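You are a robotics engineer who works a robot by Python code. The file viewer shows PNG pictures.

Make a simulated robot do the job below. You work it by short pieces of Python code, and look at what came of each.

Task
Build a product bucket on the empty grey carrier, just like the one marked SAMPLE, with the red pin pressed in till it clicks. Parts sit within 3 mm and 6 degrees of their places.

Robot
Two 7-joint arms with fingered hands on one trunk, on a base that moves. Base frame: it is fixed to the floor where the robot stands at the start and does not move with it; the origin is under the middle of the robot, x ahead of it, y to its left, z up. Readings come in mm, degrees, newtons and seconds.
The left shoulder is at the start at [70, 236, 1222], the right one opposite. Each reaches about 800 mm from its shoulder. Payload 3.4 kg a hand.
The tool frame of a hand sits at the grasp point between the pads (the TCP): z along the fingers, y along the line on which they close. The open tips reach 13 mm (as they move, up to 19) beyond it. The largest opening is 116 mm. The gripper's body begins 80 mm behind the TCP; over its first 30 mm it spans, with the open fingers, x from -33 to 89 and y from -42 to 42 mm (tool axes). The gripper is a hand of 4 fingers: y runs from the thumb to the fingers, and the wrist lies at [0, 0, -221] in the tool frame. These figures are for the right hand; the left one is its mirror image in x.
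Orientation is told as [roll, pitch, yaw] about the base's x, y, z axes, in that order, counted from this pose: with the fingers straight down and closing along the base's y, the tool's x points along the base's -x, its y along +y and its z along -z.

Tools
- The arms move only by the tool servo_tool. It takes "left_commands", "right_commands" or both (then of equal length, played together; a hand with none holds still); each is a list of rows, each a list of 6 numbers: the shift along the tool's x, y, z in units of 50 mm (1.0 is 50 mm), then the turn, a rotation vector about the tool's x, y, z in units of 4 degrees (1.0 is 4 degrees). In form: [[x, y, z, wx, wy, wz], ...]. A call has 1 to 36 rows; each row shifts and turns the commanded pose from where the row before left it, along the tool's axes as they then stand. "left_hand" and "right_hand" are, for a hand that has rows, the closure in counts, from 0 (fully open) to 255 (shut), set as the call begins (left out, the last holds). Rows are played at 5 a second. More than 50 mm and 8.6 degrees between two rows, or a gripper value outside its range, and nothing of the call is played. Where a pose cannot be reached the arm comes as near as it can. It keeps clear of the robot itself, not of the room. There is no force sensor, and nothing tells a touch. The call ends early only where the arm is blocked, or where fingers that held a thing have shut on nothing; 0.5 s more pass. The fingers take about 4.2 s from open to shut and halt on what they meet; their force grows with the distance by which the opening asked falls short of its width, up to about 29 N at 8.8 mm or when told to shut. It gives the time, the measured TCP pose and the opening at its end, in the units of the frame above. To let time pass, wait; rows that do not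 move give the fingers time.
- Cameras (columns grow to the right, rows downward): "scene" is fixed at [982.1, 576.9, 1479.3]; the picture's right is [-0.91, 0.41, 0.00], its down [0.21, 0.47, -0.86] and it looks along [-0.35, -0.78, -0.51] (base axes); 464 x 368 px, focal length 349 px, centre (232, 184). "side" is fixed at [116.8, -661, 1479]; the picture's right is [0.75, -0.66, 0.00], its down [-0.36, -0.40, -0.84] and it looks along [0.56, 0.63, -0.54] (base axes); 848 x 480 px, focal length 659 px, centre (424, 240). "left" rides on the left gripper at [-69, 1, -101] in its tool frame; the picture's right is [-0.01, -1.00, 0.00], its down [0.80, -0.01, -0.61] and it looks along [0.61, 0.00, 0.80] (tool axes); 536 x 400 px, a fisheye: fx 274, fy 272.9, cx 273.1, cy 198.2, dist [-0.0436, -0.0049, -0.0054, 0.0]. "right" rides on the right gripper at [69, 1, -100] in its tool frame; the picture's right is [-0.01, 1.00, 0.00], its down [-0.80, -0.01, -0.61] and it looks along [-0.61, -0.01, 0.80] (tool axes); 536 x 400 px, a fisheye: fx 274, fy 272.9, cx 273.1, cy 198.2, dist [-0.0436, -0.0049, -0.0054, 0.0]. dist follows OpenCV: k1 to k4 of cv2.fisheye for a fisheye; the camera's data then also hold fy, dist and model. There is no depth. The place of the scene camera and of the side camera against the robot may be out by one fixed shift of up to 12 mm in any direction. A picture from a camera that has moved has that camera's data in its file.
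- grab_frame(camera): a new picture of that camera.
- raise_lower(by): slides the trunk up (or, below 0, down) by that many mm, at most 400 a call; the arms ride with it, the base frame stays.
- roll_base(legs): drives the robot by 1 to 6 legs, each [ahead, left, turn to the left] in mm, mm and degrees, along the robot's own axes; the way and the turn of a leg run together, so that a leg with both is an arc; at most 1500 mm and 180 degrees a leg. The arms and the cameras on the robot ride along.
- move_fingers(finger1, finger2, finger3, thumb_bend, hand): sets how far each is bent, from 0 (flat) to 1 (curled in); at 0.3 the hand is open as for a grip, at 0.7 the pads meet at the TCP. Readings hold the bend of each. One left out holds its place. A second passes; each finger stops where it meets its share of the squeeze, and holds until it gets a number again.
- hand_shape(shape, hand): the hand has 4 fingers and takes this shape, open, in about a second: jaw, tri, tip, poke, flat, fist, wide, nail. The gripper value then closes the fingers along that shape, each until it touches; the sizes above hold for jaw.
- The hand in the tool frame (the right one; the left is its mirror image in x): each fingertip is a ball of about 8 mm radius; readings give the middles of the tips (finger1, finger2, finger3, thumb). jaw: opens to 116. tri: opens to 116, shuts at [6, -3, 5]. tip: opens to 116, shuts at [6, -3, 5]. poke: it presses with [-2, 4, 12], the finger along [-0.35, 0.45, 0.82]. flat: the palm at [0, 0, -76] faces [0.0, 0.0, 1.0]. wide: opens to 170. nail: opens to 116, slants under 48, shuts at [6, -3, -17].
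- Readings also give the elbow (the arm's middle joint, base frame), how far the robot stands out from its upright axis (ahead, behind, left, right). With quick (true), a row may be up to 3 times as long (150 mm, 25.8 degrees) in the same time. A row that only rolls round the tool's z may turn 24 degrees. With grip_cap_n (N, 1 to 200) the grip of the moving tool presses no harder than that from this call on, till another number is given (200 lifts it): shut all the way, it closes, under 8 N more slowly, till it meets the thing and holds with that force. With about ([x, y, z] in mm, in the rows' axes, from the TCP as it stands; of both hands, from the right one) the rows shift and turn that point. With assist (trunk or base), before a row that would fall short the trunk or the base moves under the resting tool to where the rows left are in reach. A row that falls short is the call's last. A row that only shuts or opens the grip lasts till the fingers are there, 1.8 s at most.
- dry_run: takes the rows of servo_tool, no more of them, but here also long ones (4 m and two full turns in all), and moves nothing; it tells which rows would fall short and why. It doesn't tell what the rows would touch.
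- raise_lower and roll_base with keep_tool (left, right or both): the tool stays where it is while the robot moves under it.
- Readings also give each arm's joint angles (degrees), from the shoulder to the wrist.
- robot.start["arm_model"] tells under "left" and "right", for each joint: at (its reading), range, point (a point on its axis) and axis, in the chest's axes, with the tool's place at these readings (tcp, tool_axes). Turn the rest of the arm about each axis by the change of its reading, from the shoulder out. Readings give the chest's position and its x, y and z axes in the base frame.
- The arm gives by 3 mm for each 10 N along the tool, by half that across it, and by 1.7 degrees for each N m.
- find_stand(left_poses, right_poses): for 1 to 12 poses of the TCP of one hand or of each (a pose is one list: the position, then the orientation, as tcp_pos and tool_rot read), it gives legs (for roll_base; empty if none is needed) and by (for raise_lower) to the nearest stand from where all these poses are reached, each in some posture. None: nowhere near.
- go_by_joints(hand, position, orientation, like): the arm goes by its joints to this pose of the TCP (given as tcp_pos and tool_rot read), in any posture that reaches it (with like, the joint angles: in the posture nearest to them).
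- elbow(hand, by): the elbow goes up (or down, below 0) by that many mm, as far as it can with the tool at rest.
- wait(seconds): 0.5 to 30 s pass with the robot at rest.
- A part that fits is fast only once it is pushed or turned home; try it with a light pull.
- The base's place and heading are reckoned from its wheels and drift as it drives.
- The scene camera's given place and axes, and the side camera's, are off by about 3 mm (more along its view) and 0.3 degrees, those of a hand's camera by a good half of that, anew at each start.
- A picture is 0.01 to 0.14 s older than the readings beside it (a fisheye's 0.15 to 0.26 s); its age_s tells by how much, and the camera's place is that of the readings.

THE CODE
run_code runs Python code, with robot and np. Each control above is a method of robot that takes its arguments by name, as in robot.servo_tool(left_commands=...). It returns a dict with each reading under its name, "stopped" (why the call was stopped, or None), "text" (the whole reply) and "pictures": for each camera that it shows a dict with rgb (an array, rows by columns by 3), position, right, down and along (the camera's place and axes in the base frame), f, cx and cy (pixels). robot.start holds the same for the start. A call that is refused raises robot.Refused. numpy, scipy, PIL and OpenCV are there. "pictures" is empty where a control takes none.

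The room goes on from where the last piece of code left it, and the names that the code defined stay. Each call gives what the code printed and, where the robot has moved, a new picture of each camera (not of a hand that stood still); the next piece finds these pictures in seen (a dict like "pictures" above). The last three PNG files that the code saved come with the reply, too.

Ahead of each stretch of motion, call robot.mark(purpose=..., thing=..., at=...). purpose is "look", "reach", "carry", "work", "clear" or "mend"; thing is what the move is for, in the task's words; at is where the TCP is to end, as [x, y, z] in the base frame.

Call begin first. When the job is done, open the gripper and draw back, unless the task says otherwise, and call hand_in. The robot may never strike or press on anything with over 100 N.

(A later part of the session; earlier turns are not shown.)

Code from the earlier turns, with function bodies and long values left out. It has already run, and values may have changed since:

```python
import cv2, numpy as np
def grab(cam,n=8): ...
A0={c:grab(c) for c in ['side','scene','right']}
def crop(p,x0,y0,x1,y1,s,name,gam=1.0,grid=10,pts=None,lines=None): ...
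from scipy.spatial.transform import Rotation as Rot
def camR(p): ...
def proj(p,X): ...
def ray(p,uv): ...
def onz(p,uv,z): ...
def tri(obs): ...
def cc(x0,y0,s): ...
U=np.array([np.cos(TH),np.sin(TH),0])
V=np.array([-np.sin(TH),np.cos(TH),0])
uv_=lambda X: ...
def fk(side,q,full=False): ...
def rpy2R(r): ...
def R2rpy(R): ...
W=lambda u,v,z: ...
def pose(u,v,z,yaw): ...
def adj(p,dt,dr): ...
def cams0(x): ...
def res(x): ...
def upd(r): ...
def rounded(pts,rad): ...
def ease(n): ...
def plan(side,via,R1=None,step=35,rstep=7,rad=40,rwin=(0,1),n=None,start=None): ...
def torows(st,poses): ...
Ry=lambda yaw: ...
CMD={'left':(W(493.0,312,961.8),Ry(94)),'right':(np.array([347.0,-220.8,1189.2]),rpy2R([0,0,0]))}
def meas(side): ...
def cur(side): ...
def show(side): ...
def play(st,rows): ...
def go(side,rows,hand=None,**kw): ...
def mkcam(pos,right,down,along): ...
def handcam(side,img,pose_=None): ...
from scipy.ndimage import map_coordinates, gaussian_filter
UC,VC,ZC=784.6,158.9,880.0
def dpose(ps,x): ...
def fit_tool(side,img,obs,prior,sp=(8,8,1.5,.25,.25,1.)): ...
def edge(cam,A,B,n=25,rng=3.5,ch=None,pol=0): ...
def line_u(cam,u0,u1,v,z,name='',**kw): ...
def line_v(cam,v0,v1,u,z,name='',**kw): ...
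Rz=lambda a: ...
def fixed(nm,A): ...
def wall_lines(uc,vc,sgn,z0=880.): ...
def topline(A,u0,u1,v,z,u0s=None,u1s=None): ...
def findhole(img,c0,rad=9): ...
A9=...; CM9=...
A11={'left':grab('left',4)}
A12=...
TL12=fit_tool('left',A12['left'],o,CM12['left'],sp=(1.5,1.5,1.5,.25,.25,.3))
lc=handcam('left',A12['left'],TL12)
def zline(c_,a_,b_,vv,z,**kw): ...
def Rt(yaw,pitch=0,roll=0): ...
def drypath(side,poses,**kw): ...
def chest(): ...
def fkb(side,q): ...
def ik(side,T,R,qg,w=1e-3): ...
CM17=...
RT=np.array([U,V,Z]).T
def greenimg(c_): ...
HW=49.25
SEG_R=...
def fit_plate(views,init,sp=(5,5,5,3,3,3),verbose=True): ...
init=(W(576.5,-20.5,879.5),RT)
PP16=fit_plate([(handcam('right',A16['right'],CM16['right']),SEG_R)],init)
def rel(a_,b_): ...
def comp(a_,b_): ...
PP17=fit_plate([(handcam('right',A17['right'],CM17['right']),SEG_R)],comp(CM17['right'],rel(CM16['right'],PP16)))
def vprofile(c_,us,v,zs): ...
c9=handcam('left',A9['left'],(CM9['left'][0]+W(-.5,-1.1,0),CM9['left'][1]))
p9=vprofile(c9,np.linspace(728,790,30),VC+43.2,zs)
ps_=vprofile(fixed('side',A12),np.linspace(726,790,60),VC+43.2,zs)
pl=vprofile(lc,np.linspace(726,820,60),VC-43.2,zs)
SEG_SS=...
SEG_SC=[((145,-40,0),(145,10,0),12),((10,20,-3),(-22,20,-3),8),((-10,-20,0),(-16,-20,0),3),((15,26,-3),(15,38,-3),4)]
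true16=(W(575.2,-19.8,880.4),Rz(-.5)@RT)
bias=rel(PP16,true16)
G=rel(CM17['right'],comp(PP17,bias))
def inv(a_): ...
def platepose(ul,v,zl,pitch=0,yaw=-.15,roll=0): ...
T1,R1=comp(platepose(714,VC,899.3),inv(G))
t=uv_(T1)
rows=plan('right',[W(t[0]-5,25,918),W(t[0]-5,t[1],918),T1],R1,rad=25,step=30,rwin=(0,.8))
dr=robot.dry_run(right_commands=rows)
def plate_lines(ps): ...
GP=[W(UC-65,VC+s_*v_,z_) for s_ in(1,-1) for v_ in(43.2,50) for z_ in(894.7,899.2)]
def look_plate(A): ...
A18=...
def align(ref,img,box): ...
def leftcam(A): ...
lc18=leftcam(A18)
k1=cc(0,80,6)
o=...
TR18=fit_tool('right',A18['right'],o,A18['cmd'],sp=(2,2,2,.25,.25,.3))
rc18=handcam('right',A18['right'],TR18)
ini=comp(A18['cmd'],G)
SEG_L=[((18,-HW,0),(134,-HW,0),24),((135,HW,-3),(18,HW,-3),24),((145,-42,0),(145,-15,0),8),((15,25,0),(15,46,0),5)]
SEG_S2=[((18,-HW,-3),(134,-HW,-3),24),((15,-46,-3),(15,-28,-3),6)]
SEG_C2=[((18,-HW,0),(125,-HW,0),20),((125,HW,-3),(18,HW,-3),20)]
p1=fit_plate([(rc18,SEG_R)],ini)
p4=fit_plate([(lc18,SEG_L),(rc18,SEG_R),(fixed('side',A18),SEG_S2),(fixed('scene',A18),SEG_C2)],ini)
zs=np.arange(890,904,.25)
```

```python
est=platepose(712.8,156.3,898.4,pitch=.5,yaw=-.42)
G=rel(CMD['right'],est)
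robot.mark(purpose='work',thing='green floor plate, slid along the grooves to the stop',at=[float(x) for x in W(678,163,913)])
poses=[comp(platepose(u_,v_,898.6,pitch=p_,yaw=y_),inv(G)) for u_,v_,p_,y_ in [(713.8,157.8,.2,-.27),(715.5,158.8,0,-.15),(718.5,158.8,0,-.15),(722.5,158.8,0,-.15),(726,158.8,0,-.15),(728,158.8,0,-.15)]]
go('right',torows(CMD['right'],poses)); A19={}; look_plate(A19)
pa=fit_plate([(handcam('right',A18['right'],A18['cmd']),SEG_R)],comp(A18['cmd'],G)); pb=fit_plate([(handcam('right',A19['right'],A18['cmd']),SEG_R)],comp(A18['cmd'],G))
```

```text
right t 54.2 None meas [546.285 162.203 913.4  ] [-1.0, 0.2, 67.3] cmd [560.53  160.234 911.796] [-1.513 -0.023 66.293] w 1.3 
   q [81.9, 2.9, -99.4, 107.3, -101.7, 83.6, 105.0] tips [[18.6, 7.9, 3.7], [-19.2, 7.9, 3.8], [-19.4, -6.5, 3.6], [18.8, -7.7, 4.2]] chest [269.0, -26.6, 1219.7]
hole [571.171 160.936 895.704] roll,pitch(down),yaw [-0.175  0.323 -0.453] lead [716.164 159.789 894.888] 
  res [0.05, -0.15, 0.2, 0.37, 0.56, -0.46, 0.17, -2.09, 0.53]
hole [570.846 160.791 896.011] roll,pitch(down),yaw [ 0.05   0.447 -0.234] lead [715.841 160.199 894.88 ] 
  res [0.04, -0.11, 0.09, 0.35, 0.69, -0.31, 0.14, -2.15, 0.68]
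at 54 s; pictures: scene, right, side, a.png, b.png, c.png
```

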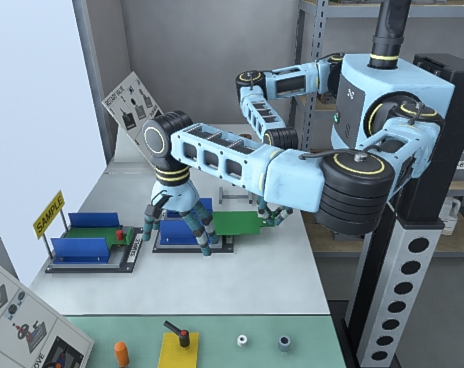

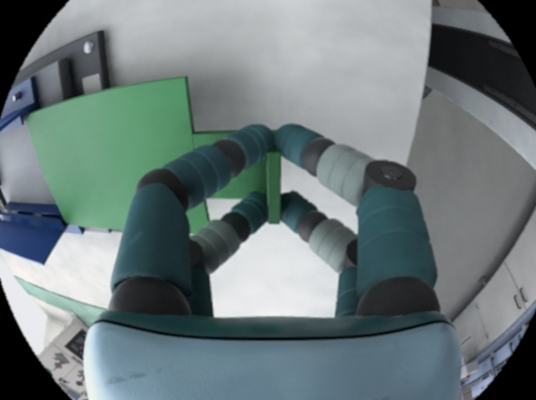

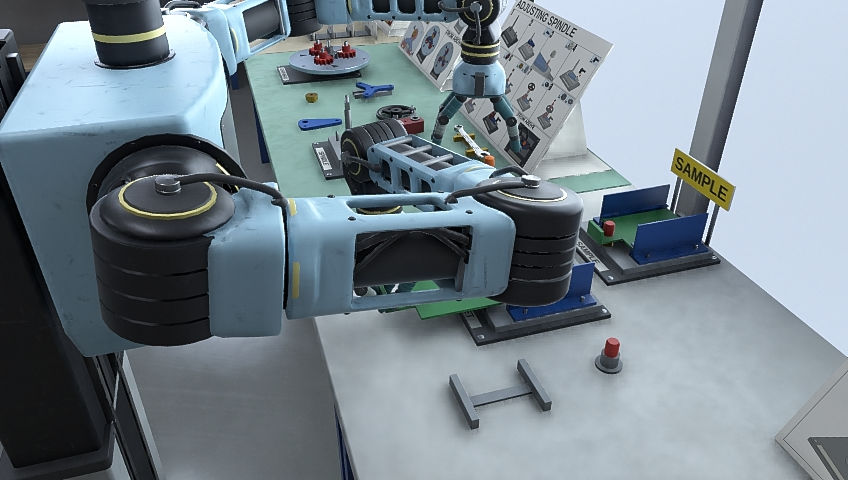

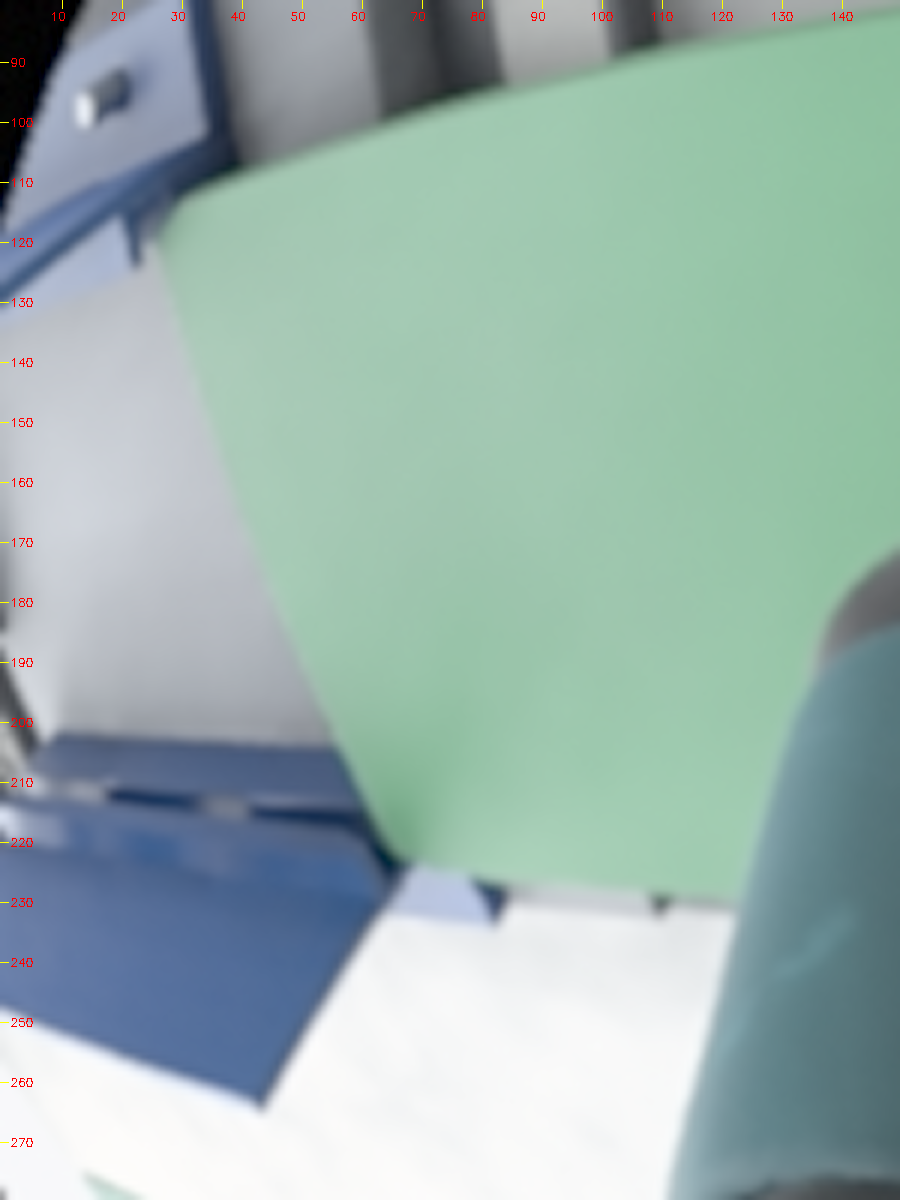

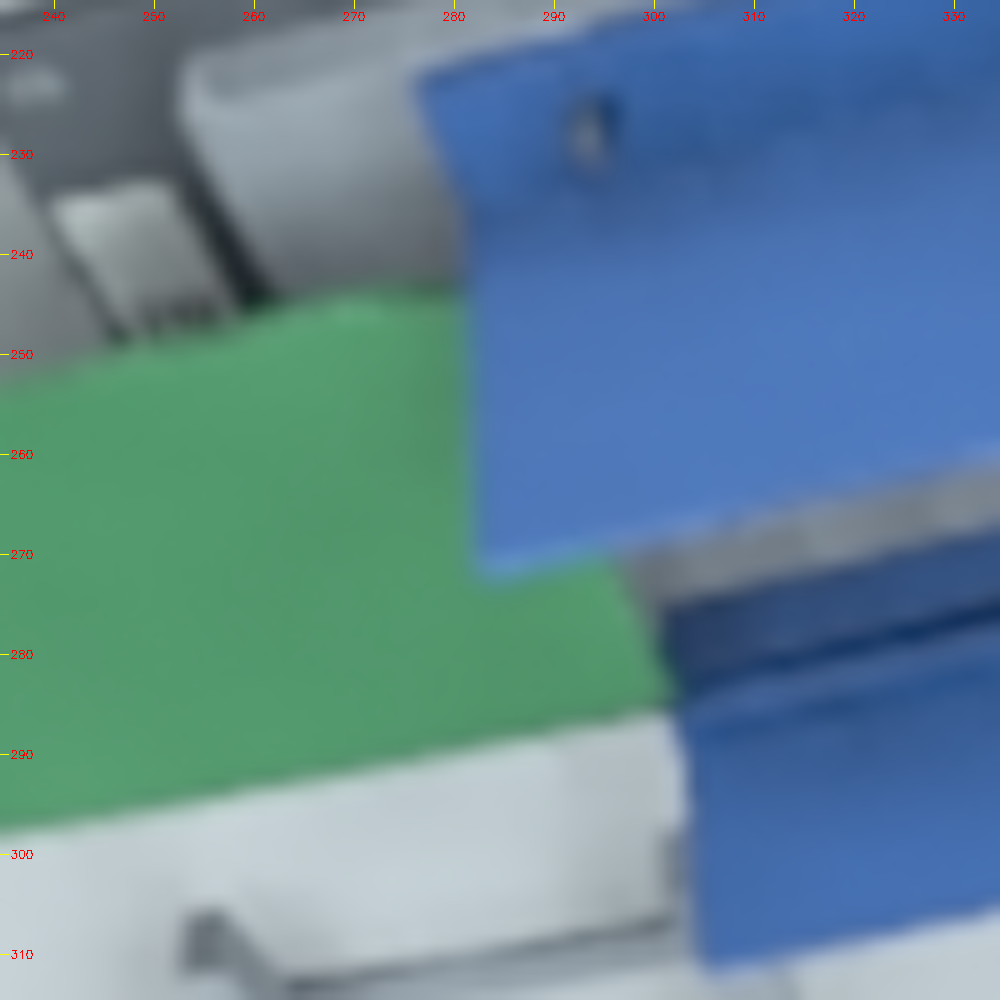

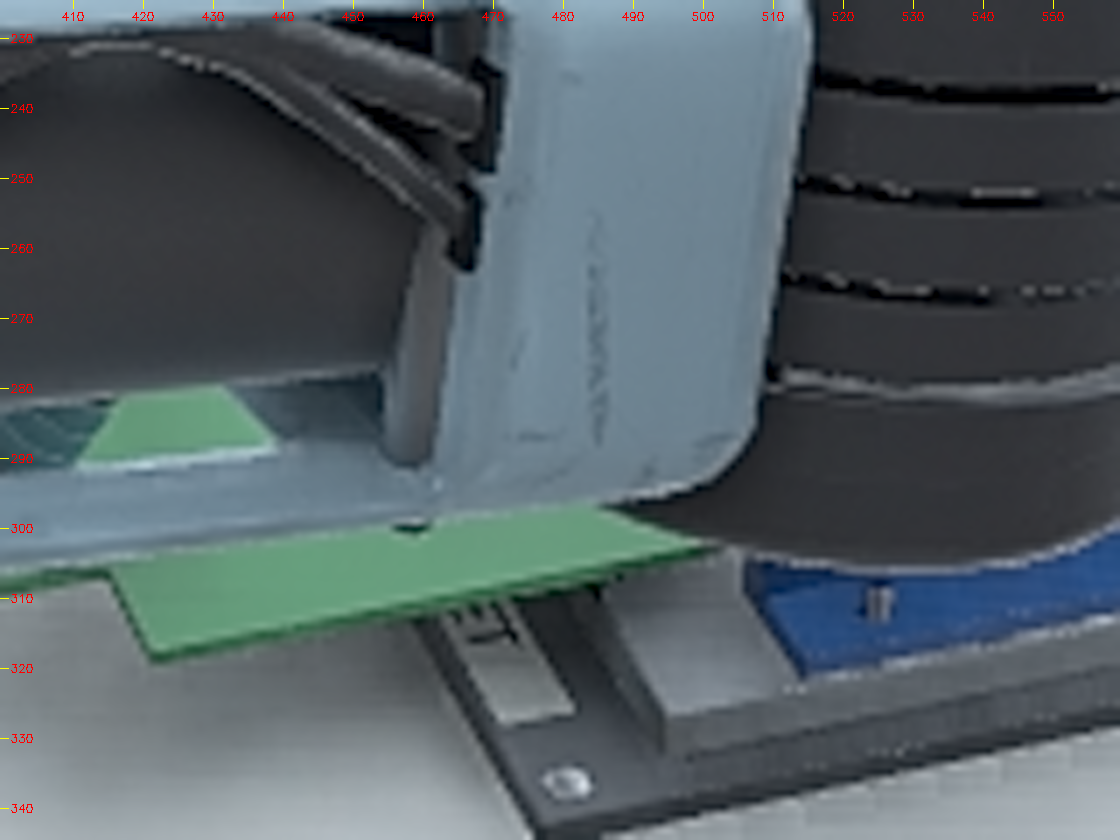

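```python
crop(A11['left'],410,15,490,85,13,'a.png',0.45)
crop(A19['right'],30,195,90,240,18,'b.png',0.5)
crop(A19['right'],0,85,60,140,18,'c.png',0.6)
```

```text
at 54 s; pictures: a.png, b.png, c.png
```

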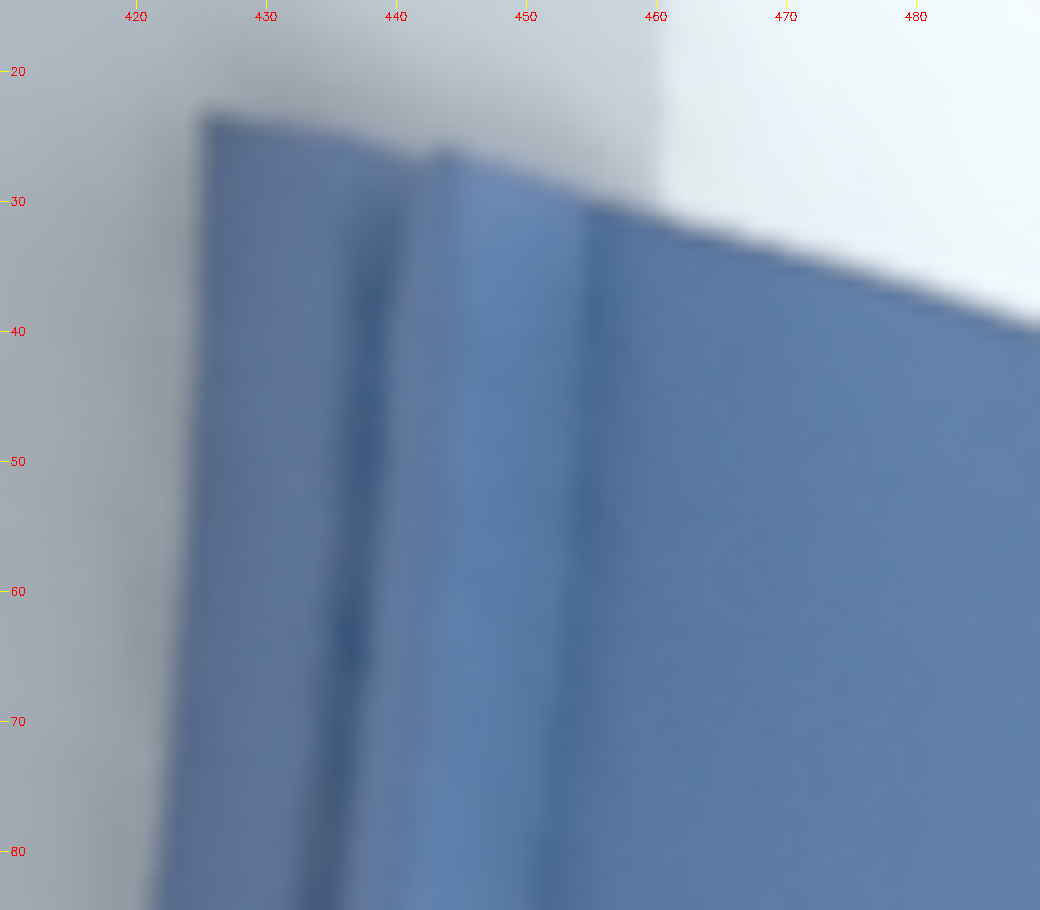

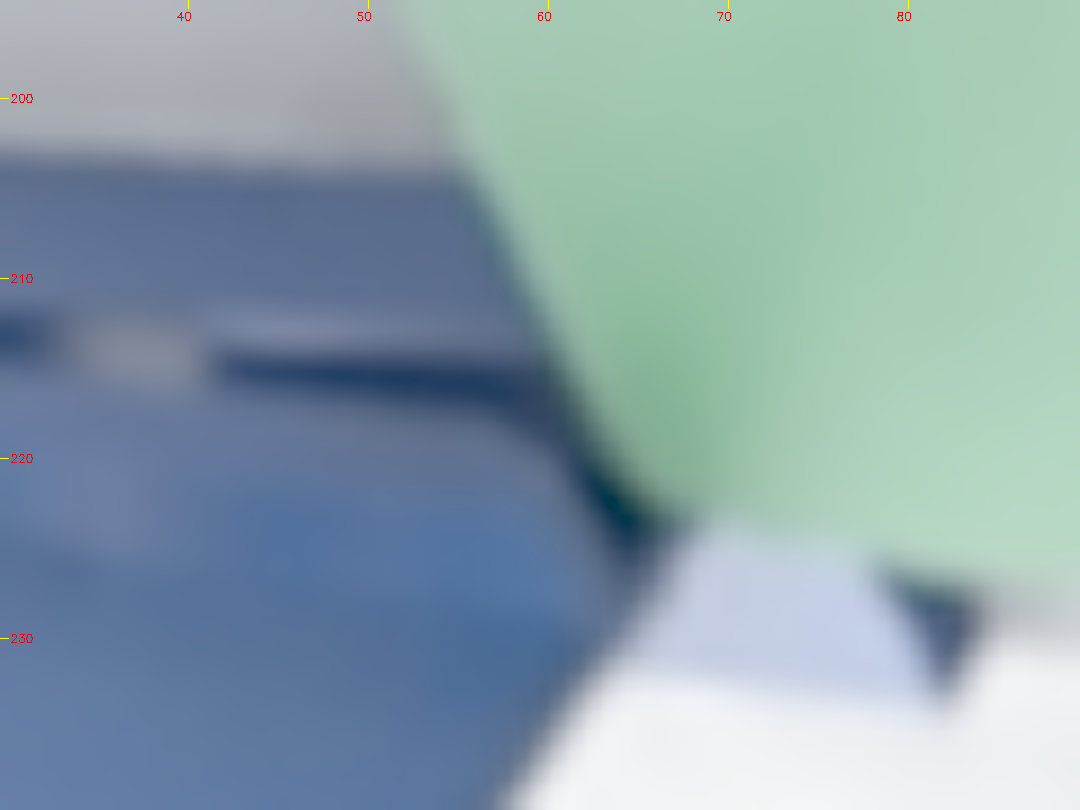

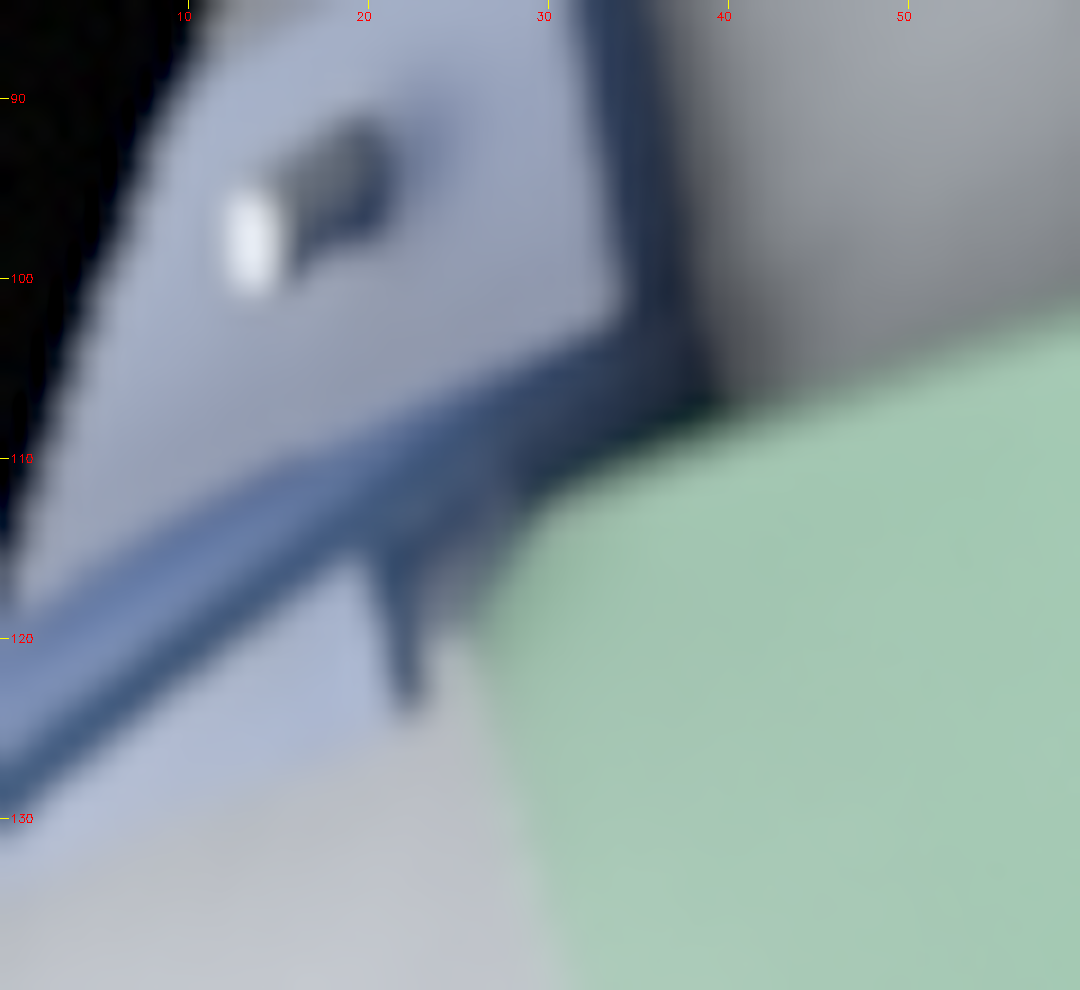

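```python
def onv(c_,q,v): o_,d=ray(c_,q); return uv_(o_+d*(v-o_@V)/(d@V))
def onu(c_,q,u): o_,d=ray(c_,q); return uv_(o_+d*(u-o_@U)/(d@U))
# pose of left camera in A11 from the dowels it is standing on
o=[(W(UC-45,VC-64,892.8),np.array([243.3,46.0]),.3),(W(UC+45,VC-64.2,892.8),np.array([257.6,189.6]),.3),('pin',np.array([108.,184.]),50)]
T11=fit_tool('left',A11['left'],o,(W(798.3,107,932.3),rpy2R([0,0,151.73])),sp=(2,2,1,.1,.1,.5))
c11=handcam('left',A11['left'],T11); k=cc(410,15,13)
for nm,q in [('foot',(200,113)),('ledge',(352,136)),('notch',(420,162)),('lipcorner',(440,148)),('lipjunc',(588,200)),('foot2',(190,520)),('ledge2',(338,520)),('lipbot2',(380,520)),('liptop2',(440,520)),('junc2',(568,520))]:
    print(nm,onv(c11,k(*q),VC+43.2),onv(c11,k(*q),VC+50))
print('foot on z',uv_(onz(c11,k(190,520),881))-[0,VC,0])
# right camera in A19
k1=cc(0,80,6); kb=cc(30,195,18); kc=cc(0,85,18)
o=[(W(UC-45,VC-64,892.8),kc(255,242),.4),('sFR',np.array([88.,46.5]),1),(W(UC-65,VC+51.5,941.2),k1(264,1111),.6),(W(UC-65,VC+73,885.5),kb(937,712),.8),(W(UC-65,VC-53,885.5),kc(627,318),.8),(W(UC-65,VC-43.2,903),kc(398,718),1)]
TR19=fit_tool('right',A19['right'],o,(TR18[0]+W(7,1.7,-1.5),Rz(.8)@TR18[1]),sp=(2,2,1,.25,.25,.3))
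rc19=handcam('right',A19['right'],TR19)
for nm,q in [('R corner',kc(470,625)),('lip top R',kc(398,718)),('lip end bottom R',kc(425,705)),('ledge R',kc(450,640)),('L corner',kb(640,505)),('lip top L',kb(553,487)),('lip junc L',kb(612,620)),('ledge L',kb(525,320))]: print(nm,onu(rc19,q,UC-65)-[0,VC,0])
p19=fit_plate([(rc19,SEG_R)],comp(TR19,rel(TR18,p1)))
lc19=leftcam(A19); p19b=fit_plate([(lc19,SEG_L),(fixed('side',A19),SEG_S2)],p19); p19c=fit_plate([(lc19,SEG_L),(rc19,SEG_R)],p19)
```

```text
dx [-0.819  0.051  1.716 -0.004 -0.003  0.192] tool [797.532 106.712 934.016] [  0.002   0.005 151.922] 
 res [-0.1 -0.3  0.1  0.3 -0.   0.1]
foot [719.865 202.1   880.384] [719.215 208.9   868.904]
ledge [719.817 202.1   894.45 ] [719.164 208.9   884.015]
notch [720.495 202.1   900.209] [719.891 208.9   890.201]
lipcorner [719.637 202.1   901.841] [718.97  208.9   891.955]
lipjunc [720.65  202.1   913.253] [720.058 208.9   904.214]
foot2 [741.369 202.1   880.543] [742.315 208.9   869.076]
ledge2 [738.79  202.1   894.286] [739.544 208.9   883.838]
lipbot2 [738.089 202.1   897.883] [738.791 208.9   887.703]
liptop2 [737.107 202.1   902.818] [737.737 208.9   893.004]
junc2 [735.08  202.1   912.628] [735.56  208.9   903.542]
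foot on z [741.331  42.929 881.   ]
dx [ 1.581 -0.707  0.474 -0.004 -0.06   0.042] tool [551.934 156.715 913.897] [-1.141  0.002 66.877] 
 res [-0.2 -0.1 -0.2  1.9 -0.4 -0.2  2.   0.7 -0.5 -1.   0.2 -0.1]
R corner [719.6   -44.641 898.062]
lip top R [719.6   -43.239 903.26 ]
lip end bottom R [719.6   -42.952 901.611]
ledge R [719.6   -44.64  899.368]
L corner [719.6    47.697 897.969]
lip top L [719.6    42.84  902.296]
lip junc L [719.6    50.184 902.974]
ledge L [719.6    35.891 899.132]
hole [577.329 159.361 896.888] roll,pitch(down),yaw [0.025 0.313 0.618] lead [722.319 160.924 896.096] 
  res [0.04, -0.11, 0.1, 0.35, 0.69, -0.3, 0.14, -2.17, 0.66]
left shift [(array([ 0.187, -0.878], dtype=float32), 0.97202196323431), (array([-0.791, -0.804], dtype=float32), 0.9884396819784089)]
hole [577.19  161.087 899.711] roll,pitch(down),yaw [-0.061  0.537  0.217] lead [722.182 161.635 898.352] 
  res [-0.03, -0.11, 0.05, 0.64, -0.05, -0.39]
hole [576.733 158.914 898.311] roll,pitch(down),yaw [-0.378  0.645  0.684] lead [721.714 160.64  896.672] 
  res [0.12, -0.24, -0.07, 0.3, -0.15, -0.32, 0.0, 0.4, 0.3, -1.12, 0.59, -1.63, 1.86]
at 54 s; pictures: none, as the robot has not moved
```

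```python
robot.mark(purpose='mend',thing='green floor plate, caught at the groove mouth',at=[float(x) for x in W(543,162,915)])
poses=[comp(platepose(u_,158.6,z_,pitch=p_,yaw=-.15),inv(G)) for u_,z_,p_ in [(724,898.6,0),(719,898.8,0),(716.8,900,-.25),(716.3,900.8,-.4)]]
go('right',torows(CMD['right'],poses)); A20={}; look_plate(A20)
crop(A20['right'],30,195,90,240,18,'b.png',0.5)
crop(A20['right'],0,85,60,140,18,'c.png',0.6)
lc20=leftcam(A20); p20b=fit_plate([(lc20,SEG_L),(fixed('side',A20),SEG_S2)],comp(CMD['right'],G))
```

```text
right t 55.5 None meas [540.303 162.595 914.   ] [-1.7, 0.2, 67.1] cmd [548.742 160.034 912.826] [-1.913 -0.019 66.293] w 1.6 
   q [81.9, 2.6, -99.6, 109.0, -102.6, 83.9, 107.3] tips [[18.6, 7.9, 3.7], [-19.2, 7.9, 3.8], [-19.4, -6.5, 3.6], [18.8, -7.7, 4.2]] chest [272.5, -29.1, 1218.9]
left shift [(array([-0.171, -0.172], dtype=float32), 0.9842674392967898), (array([-0.618, -0.047], dtype=float32), 0.9972373689359874)]
hole [572.684 161.77  899.74 ] roll,pitch(down),yaw [0.195 0.057 0.085] lead [717.684 161.986 899.596] 
  res [0.0, -0.04, -0.03, 0.46, -0.09, -0.24]
at 55 s; pictures: scene, right, side, a.png, b.png, c.png
```

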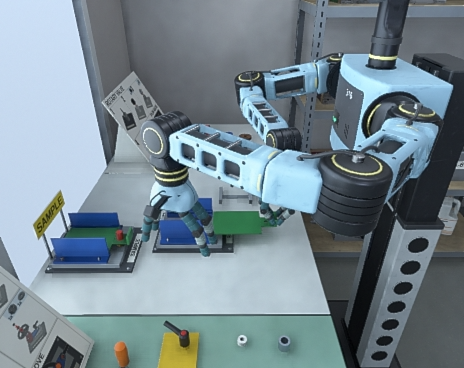

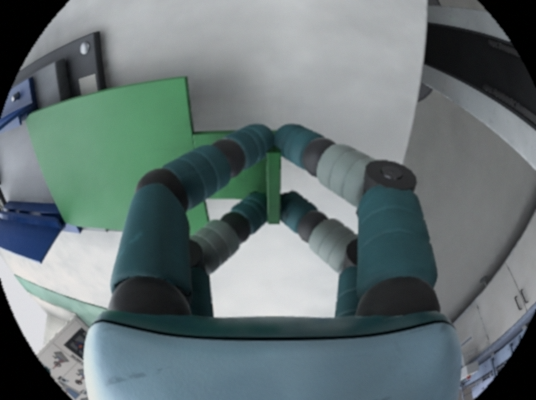

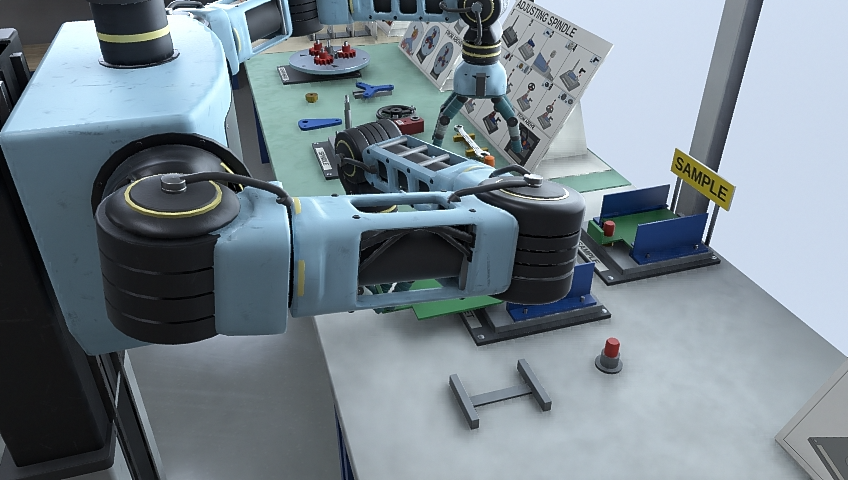

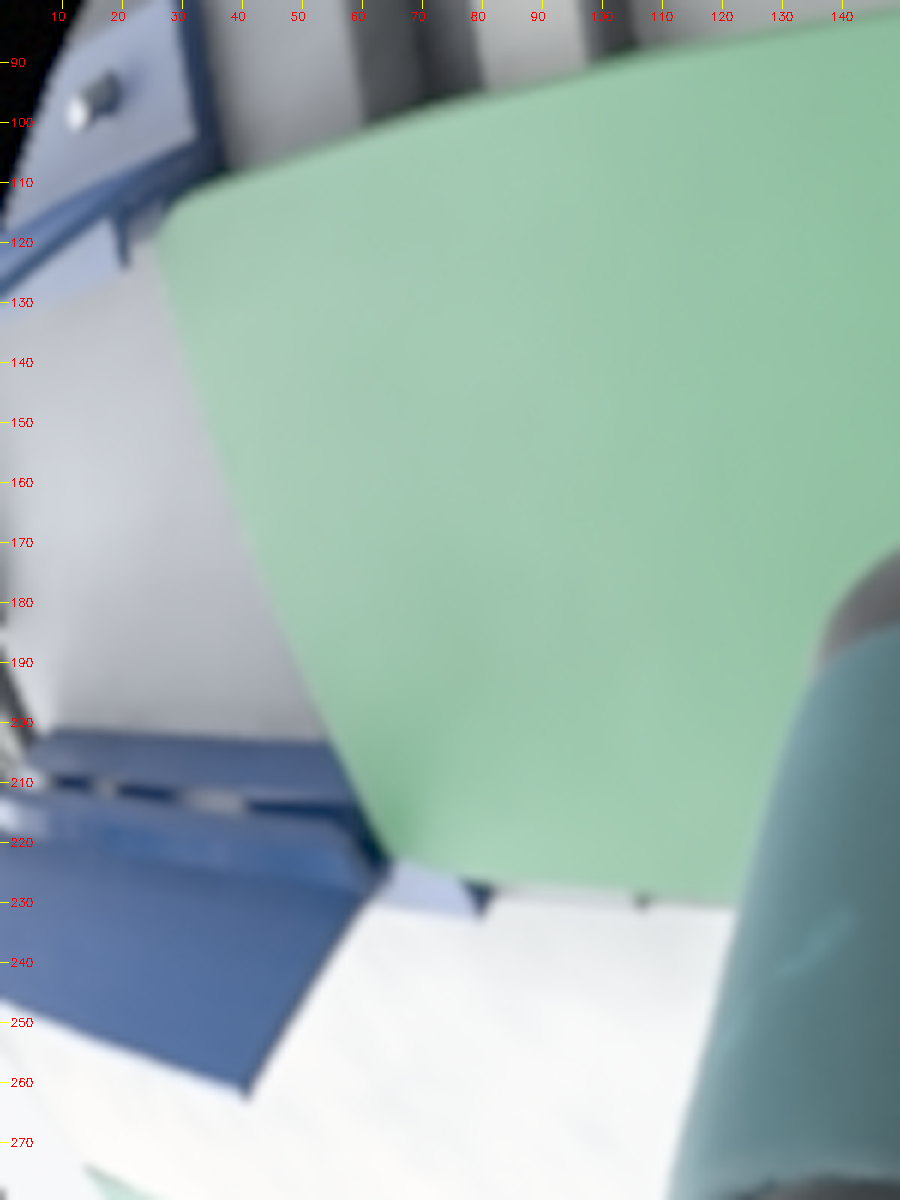

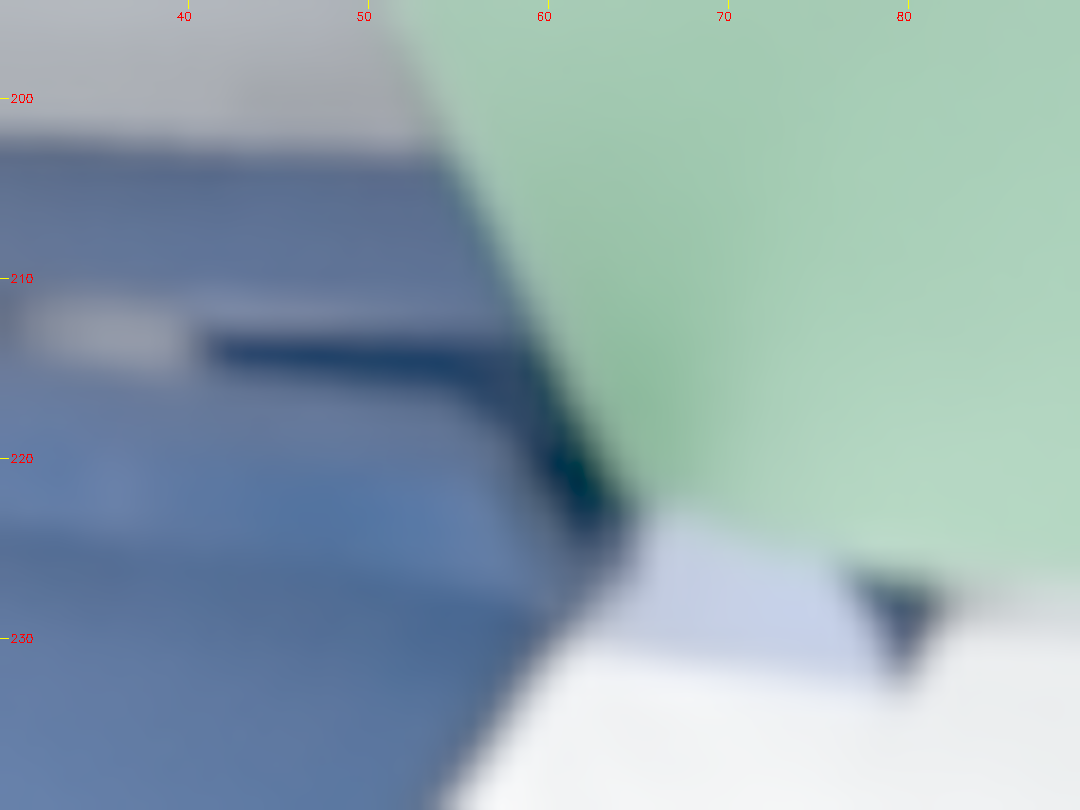

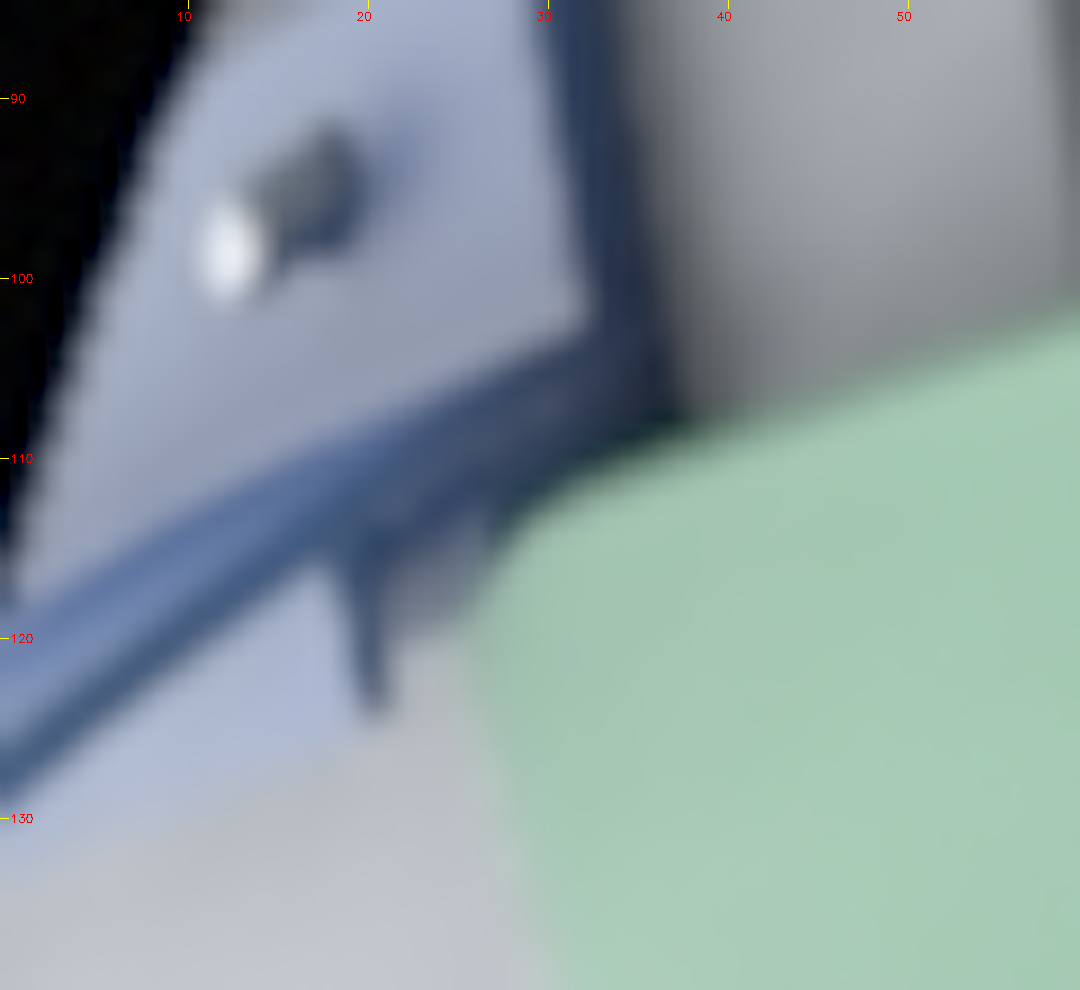

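```python
o=[(W(UC-45,VC-64,892.8),kc(231,250),.4),(W(UC-65,VC+51.5,941.2),k1(247,1101),.6),(W(UC-65,VC+73,885.5),kb(897,695),.8),(W(UC-65,VC-53,885.5),kc(592,324),.8),(W(UC-65,VC-43.2,903),kc(365,720),1)]
TR20=fit_tool('right',A20['right'],o,(TR19[0]+W(-4.5,.4,0),Rot.from_rotvec(-V*np.radians(.55)).as_matrix()@Rz(-.15)@TR19[1]),sp=(2,2,1,.25,.25,.3))
rc20=handcam('right',A20['right'],TR20)
p20=fit_plate([(rc20,SEG_R)],comp(TR20,rel(TR19,p19))); p20c=fit_plate([(lc20,SEG_L),(rc20,SEG_R)],p20)
for nm,q in [('R corner',kc(466,625)),('L corner',kb(628,497))]: print(nm,onu(rc20,q,716.3)-[0,VC,0])
```

```text
dx [-0.062 -0.267 -0.399 -0.011  0.098  0.124] tool [547.487 156.845 913.499] [-1.605  0.058 66.851] 
 res [-0.1  0.4 -0.2 -0.7  1.5  0.4 -0.5 -0.7  0.2  0. ]
hole [573.188 159.576 896.781] roll,pitch(down),yaw [-0.078 -0.309  0.489] lead [718.18  160.814 897.562] 
  res [0.01, -0.11, 0.15, 0.44, 0.78, -0.44, 0.07, -2.11, 0.93]
hole [572.594 159.189 898.027] roll,pitch(down),yaw [-0.271  0.016  0.566] lead [717.587 160.621 897.983] 
  res [-0.02, -0.14, -0.39, -0.28, -0.14, -0.17, -0.09, 0.64, 0.47, -1.15, 0.55, -1.61, 1.87]
R corner [716.3   -44.547 898.566]
L corner [716.3    47.568 898.644]
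at 55 s; pictures: none, as the robot has not moved
```

```python
robot.mark(purpose='work',thing='green floor plate, slid along the grooves to the stop',at=[float(x) for x in W(674,162,914)])
T,R=CMD['right']; CM20=CMD['right']
go('right',torows(CMD['right'],[(T+W(*d),R) for d in [(.5,-1.3,.4),(1.5,-1.9,.6),(4,-1.9,.6),(7,-1.9,.6),(9,-1.9,.6)]]))
A21={}; look_plate(A21)
crop(A21['right'],30,195,90,240,14,'b.png',0.5)
crop(A21['right'],0,85,60,140,14,'c.png',0.6)
lc21=leftcam(A21); p21b=fit_plate([(lc21,SEG_L),(fixed('side',A21),SEG_S2)],(p20b[0]+W(7,-2,.5),p20b[1]))
```

```text
right t 56.9 None meas [551.082 160.296 914.3  ] [-1.8, 0.1, 67.0] cmd [557.742 158.134 913.426] [-1.913 -0.019 66.293] w 1.6 
   q [82.2, 3.3, -99.4, 108.3, -102.4, 83.9, 106.0] tips [[18.6, 7.9, 3.7], [-19.2, 7.9, 3.8], [-19.4, -6.5, 3.6], [18.8, -7.7, 4.2]] chest [272.5, -29.1, 1218.9]
left shift [(array([-0.213, -0.188], dtype=float32), 0.9739134859263411), (array([-0.43 , -0.092], dtype=float32), 0.9870745129837228)]
hole [580.56  159.736 900.73 ] roll,pitch(down),yaw [ 0.133  0.317 -0.213] lead [725.557 159.199 899.927] 
  res [0.0, 0.0, -0.15, 0.25, -0.06, 0.07]
at 57 s; pictures: scene, right, side, a.png, b.png, c.png
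```

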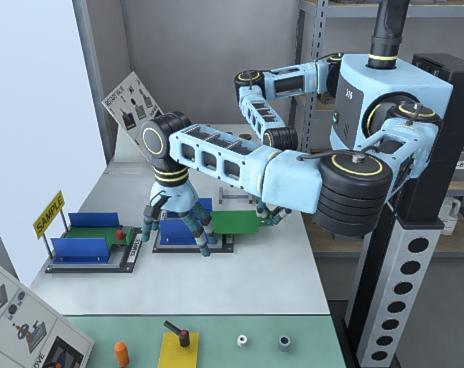

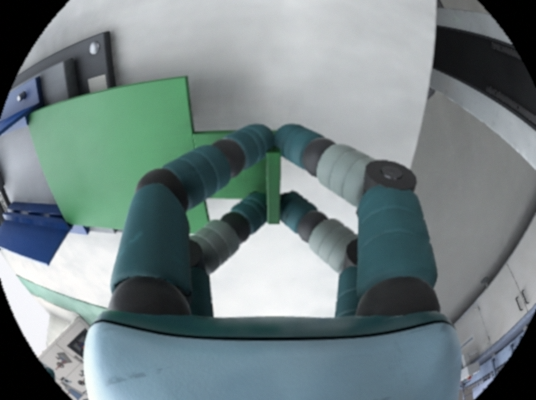

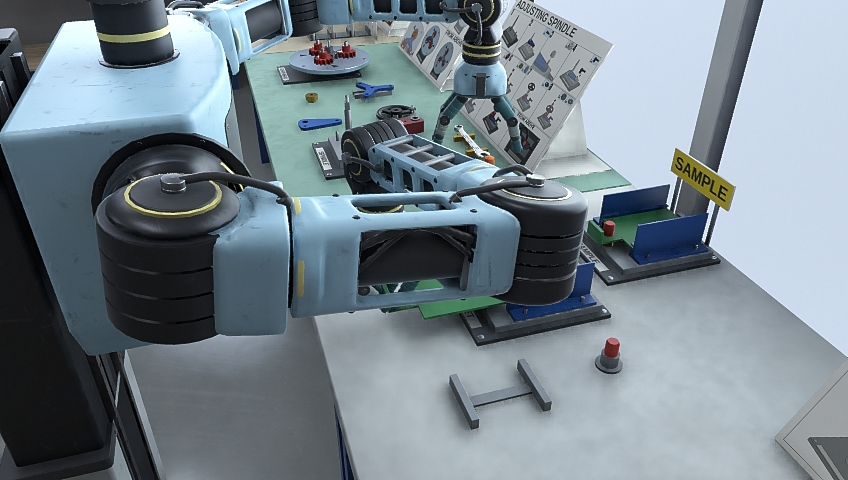

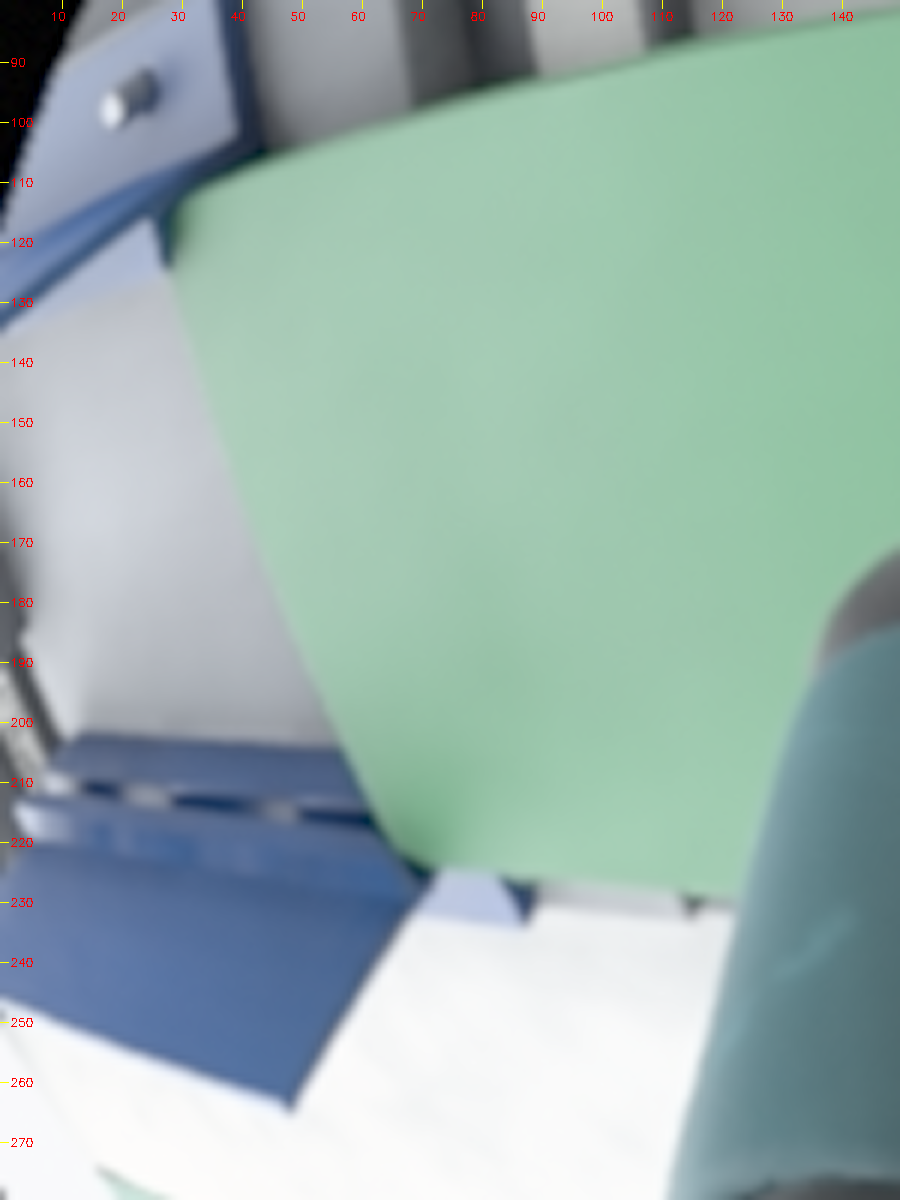

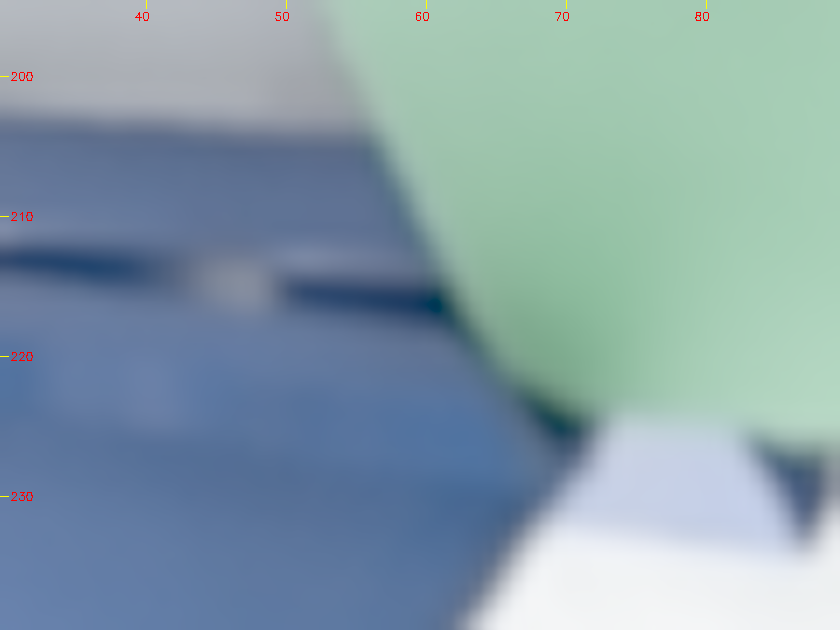

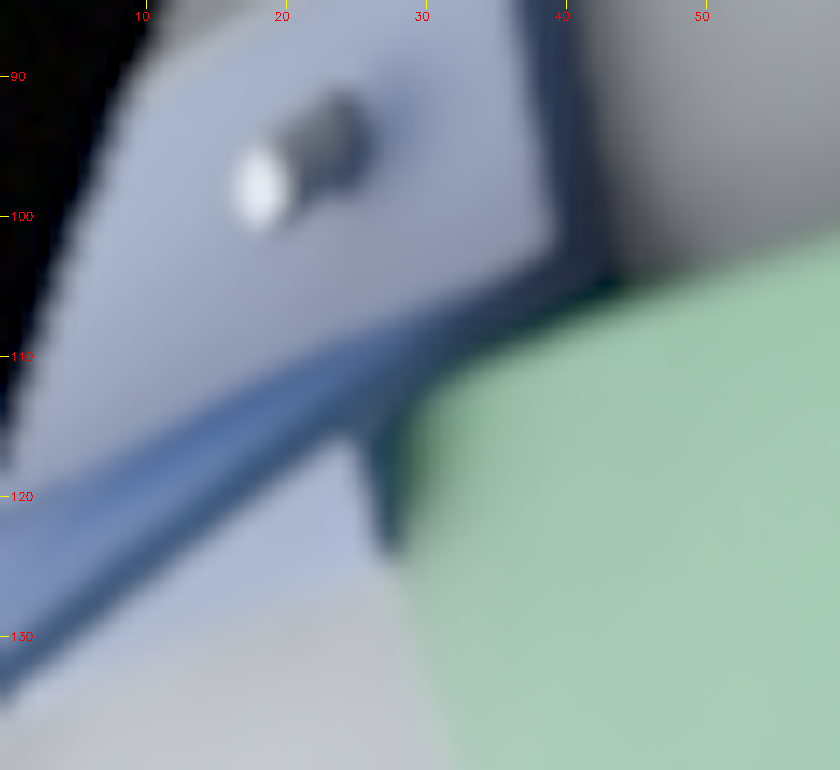

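```python
T,R=CMD['right']
go('right',torows(CMD['right'],[(T+W(*d),R) for d in [(1.5,0,-.6),(4.5,0,-1.1),(9,0,-1.2),(14,0,-1.2),(18,0,-1.2)]]))
A22={}; look_plate(A22)
SEG_L2=[((18,-HW,0),(110,-HW,0),24),((110,HW,-3),(18,HW,-3),24),((15,25,0),(15,46,0),5)]
SEG_S3=[((18,-HW,-3),(100,-HW,-3),24),((15,-46,-3),(15,-35,-3),6)]
lc22=leftcam(A22); p22b=fit_plate([(lc22,SEG_L2),(fixed('side',A22),SEG_S3)],(p21b[0]+W(17,0,-1),p21b[1]))
```

```text
right t 58.4 None meas [568.363 160.358 913.7  ] [-1.9, 0.1, 66.9] cmd [575.742 158.134 912.226] [-1.913 -0.019 66.293] w 2.0 
   q [82.4, 3.7, -99.2, 105.4, -102.0, 83.4, 102.7] tips [[19.5, 7.0, 4.0], [-19.1, 6.8, 4.2], [-19.5, -7.9, 4.4], [18.3, -7.0, 4.0]] chest [272.5, -29.1, 1218.9]
left shift [(array([-0.186, -0.178], dtype=float32), 0.9432216495555343), (array([-0.63 , -0.046], dtype=float32), 0.9967756101864871)]
hole [599.256 159.834 899.915] roll,pitch(down),yaw [0.414 0.611 0.48 ] lead [744.243 161.054 898.372] 
  res [-0.01, -0.04, -0.01, 0.04, -0.02]
at 58 s; pictures: scene, right, side, a.png, b.png, c.png
```

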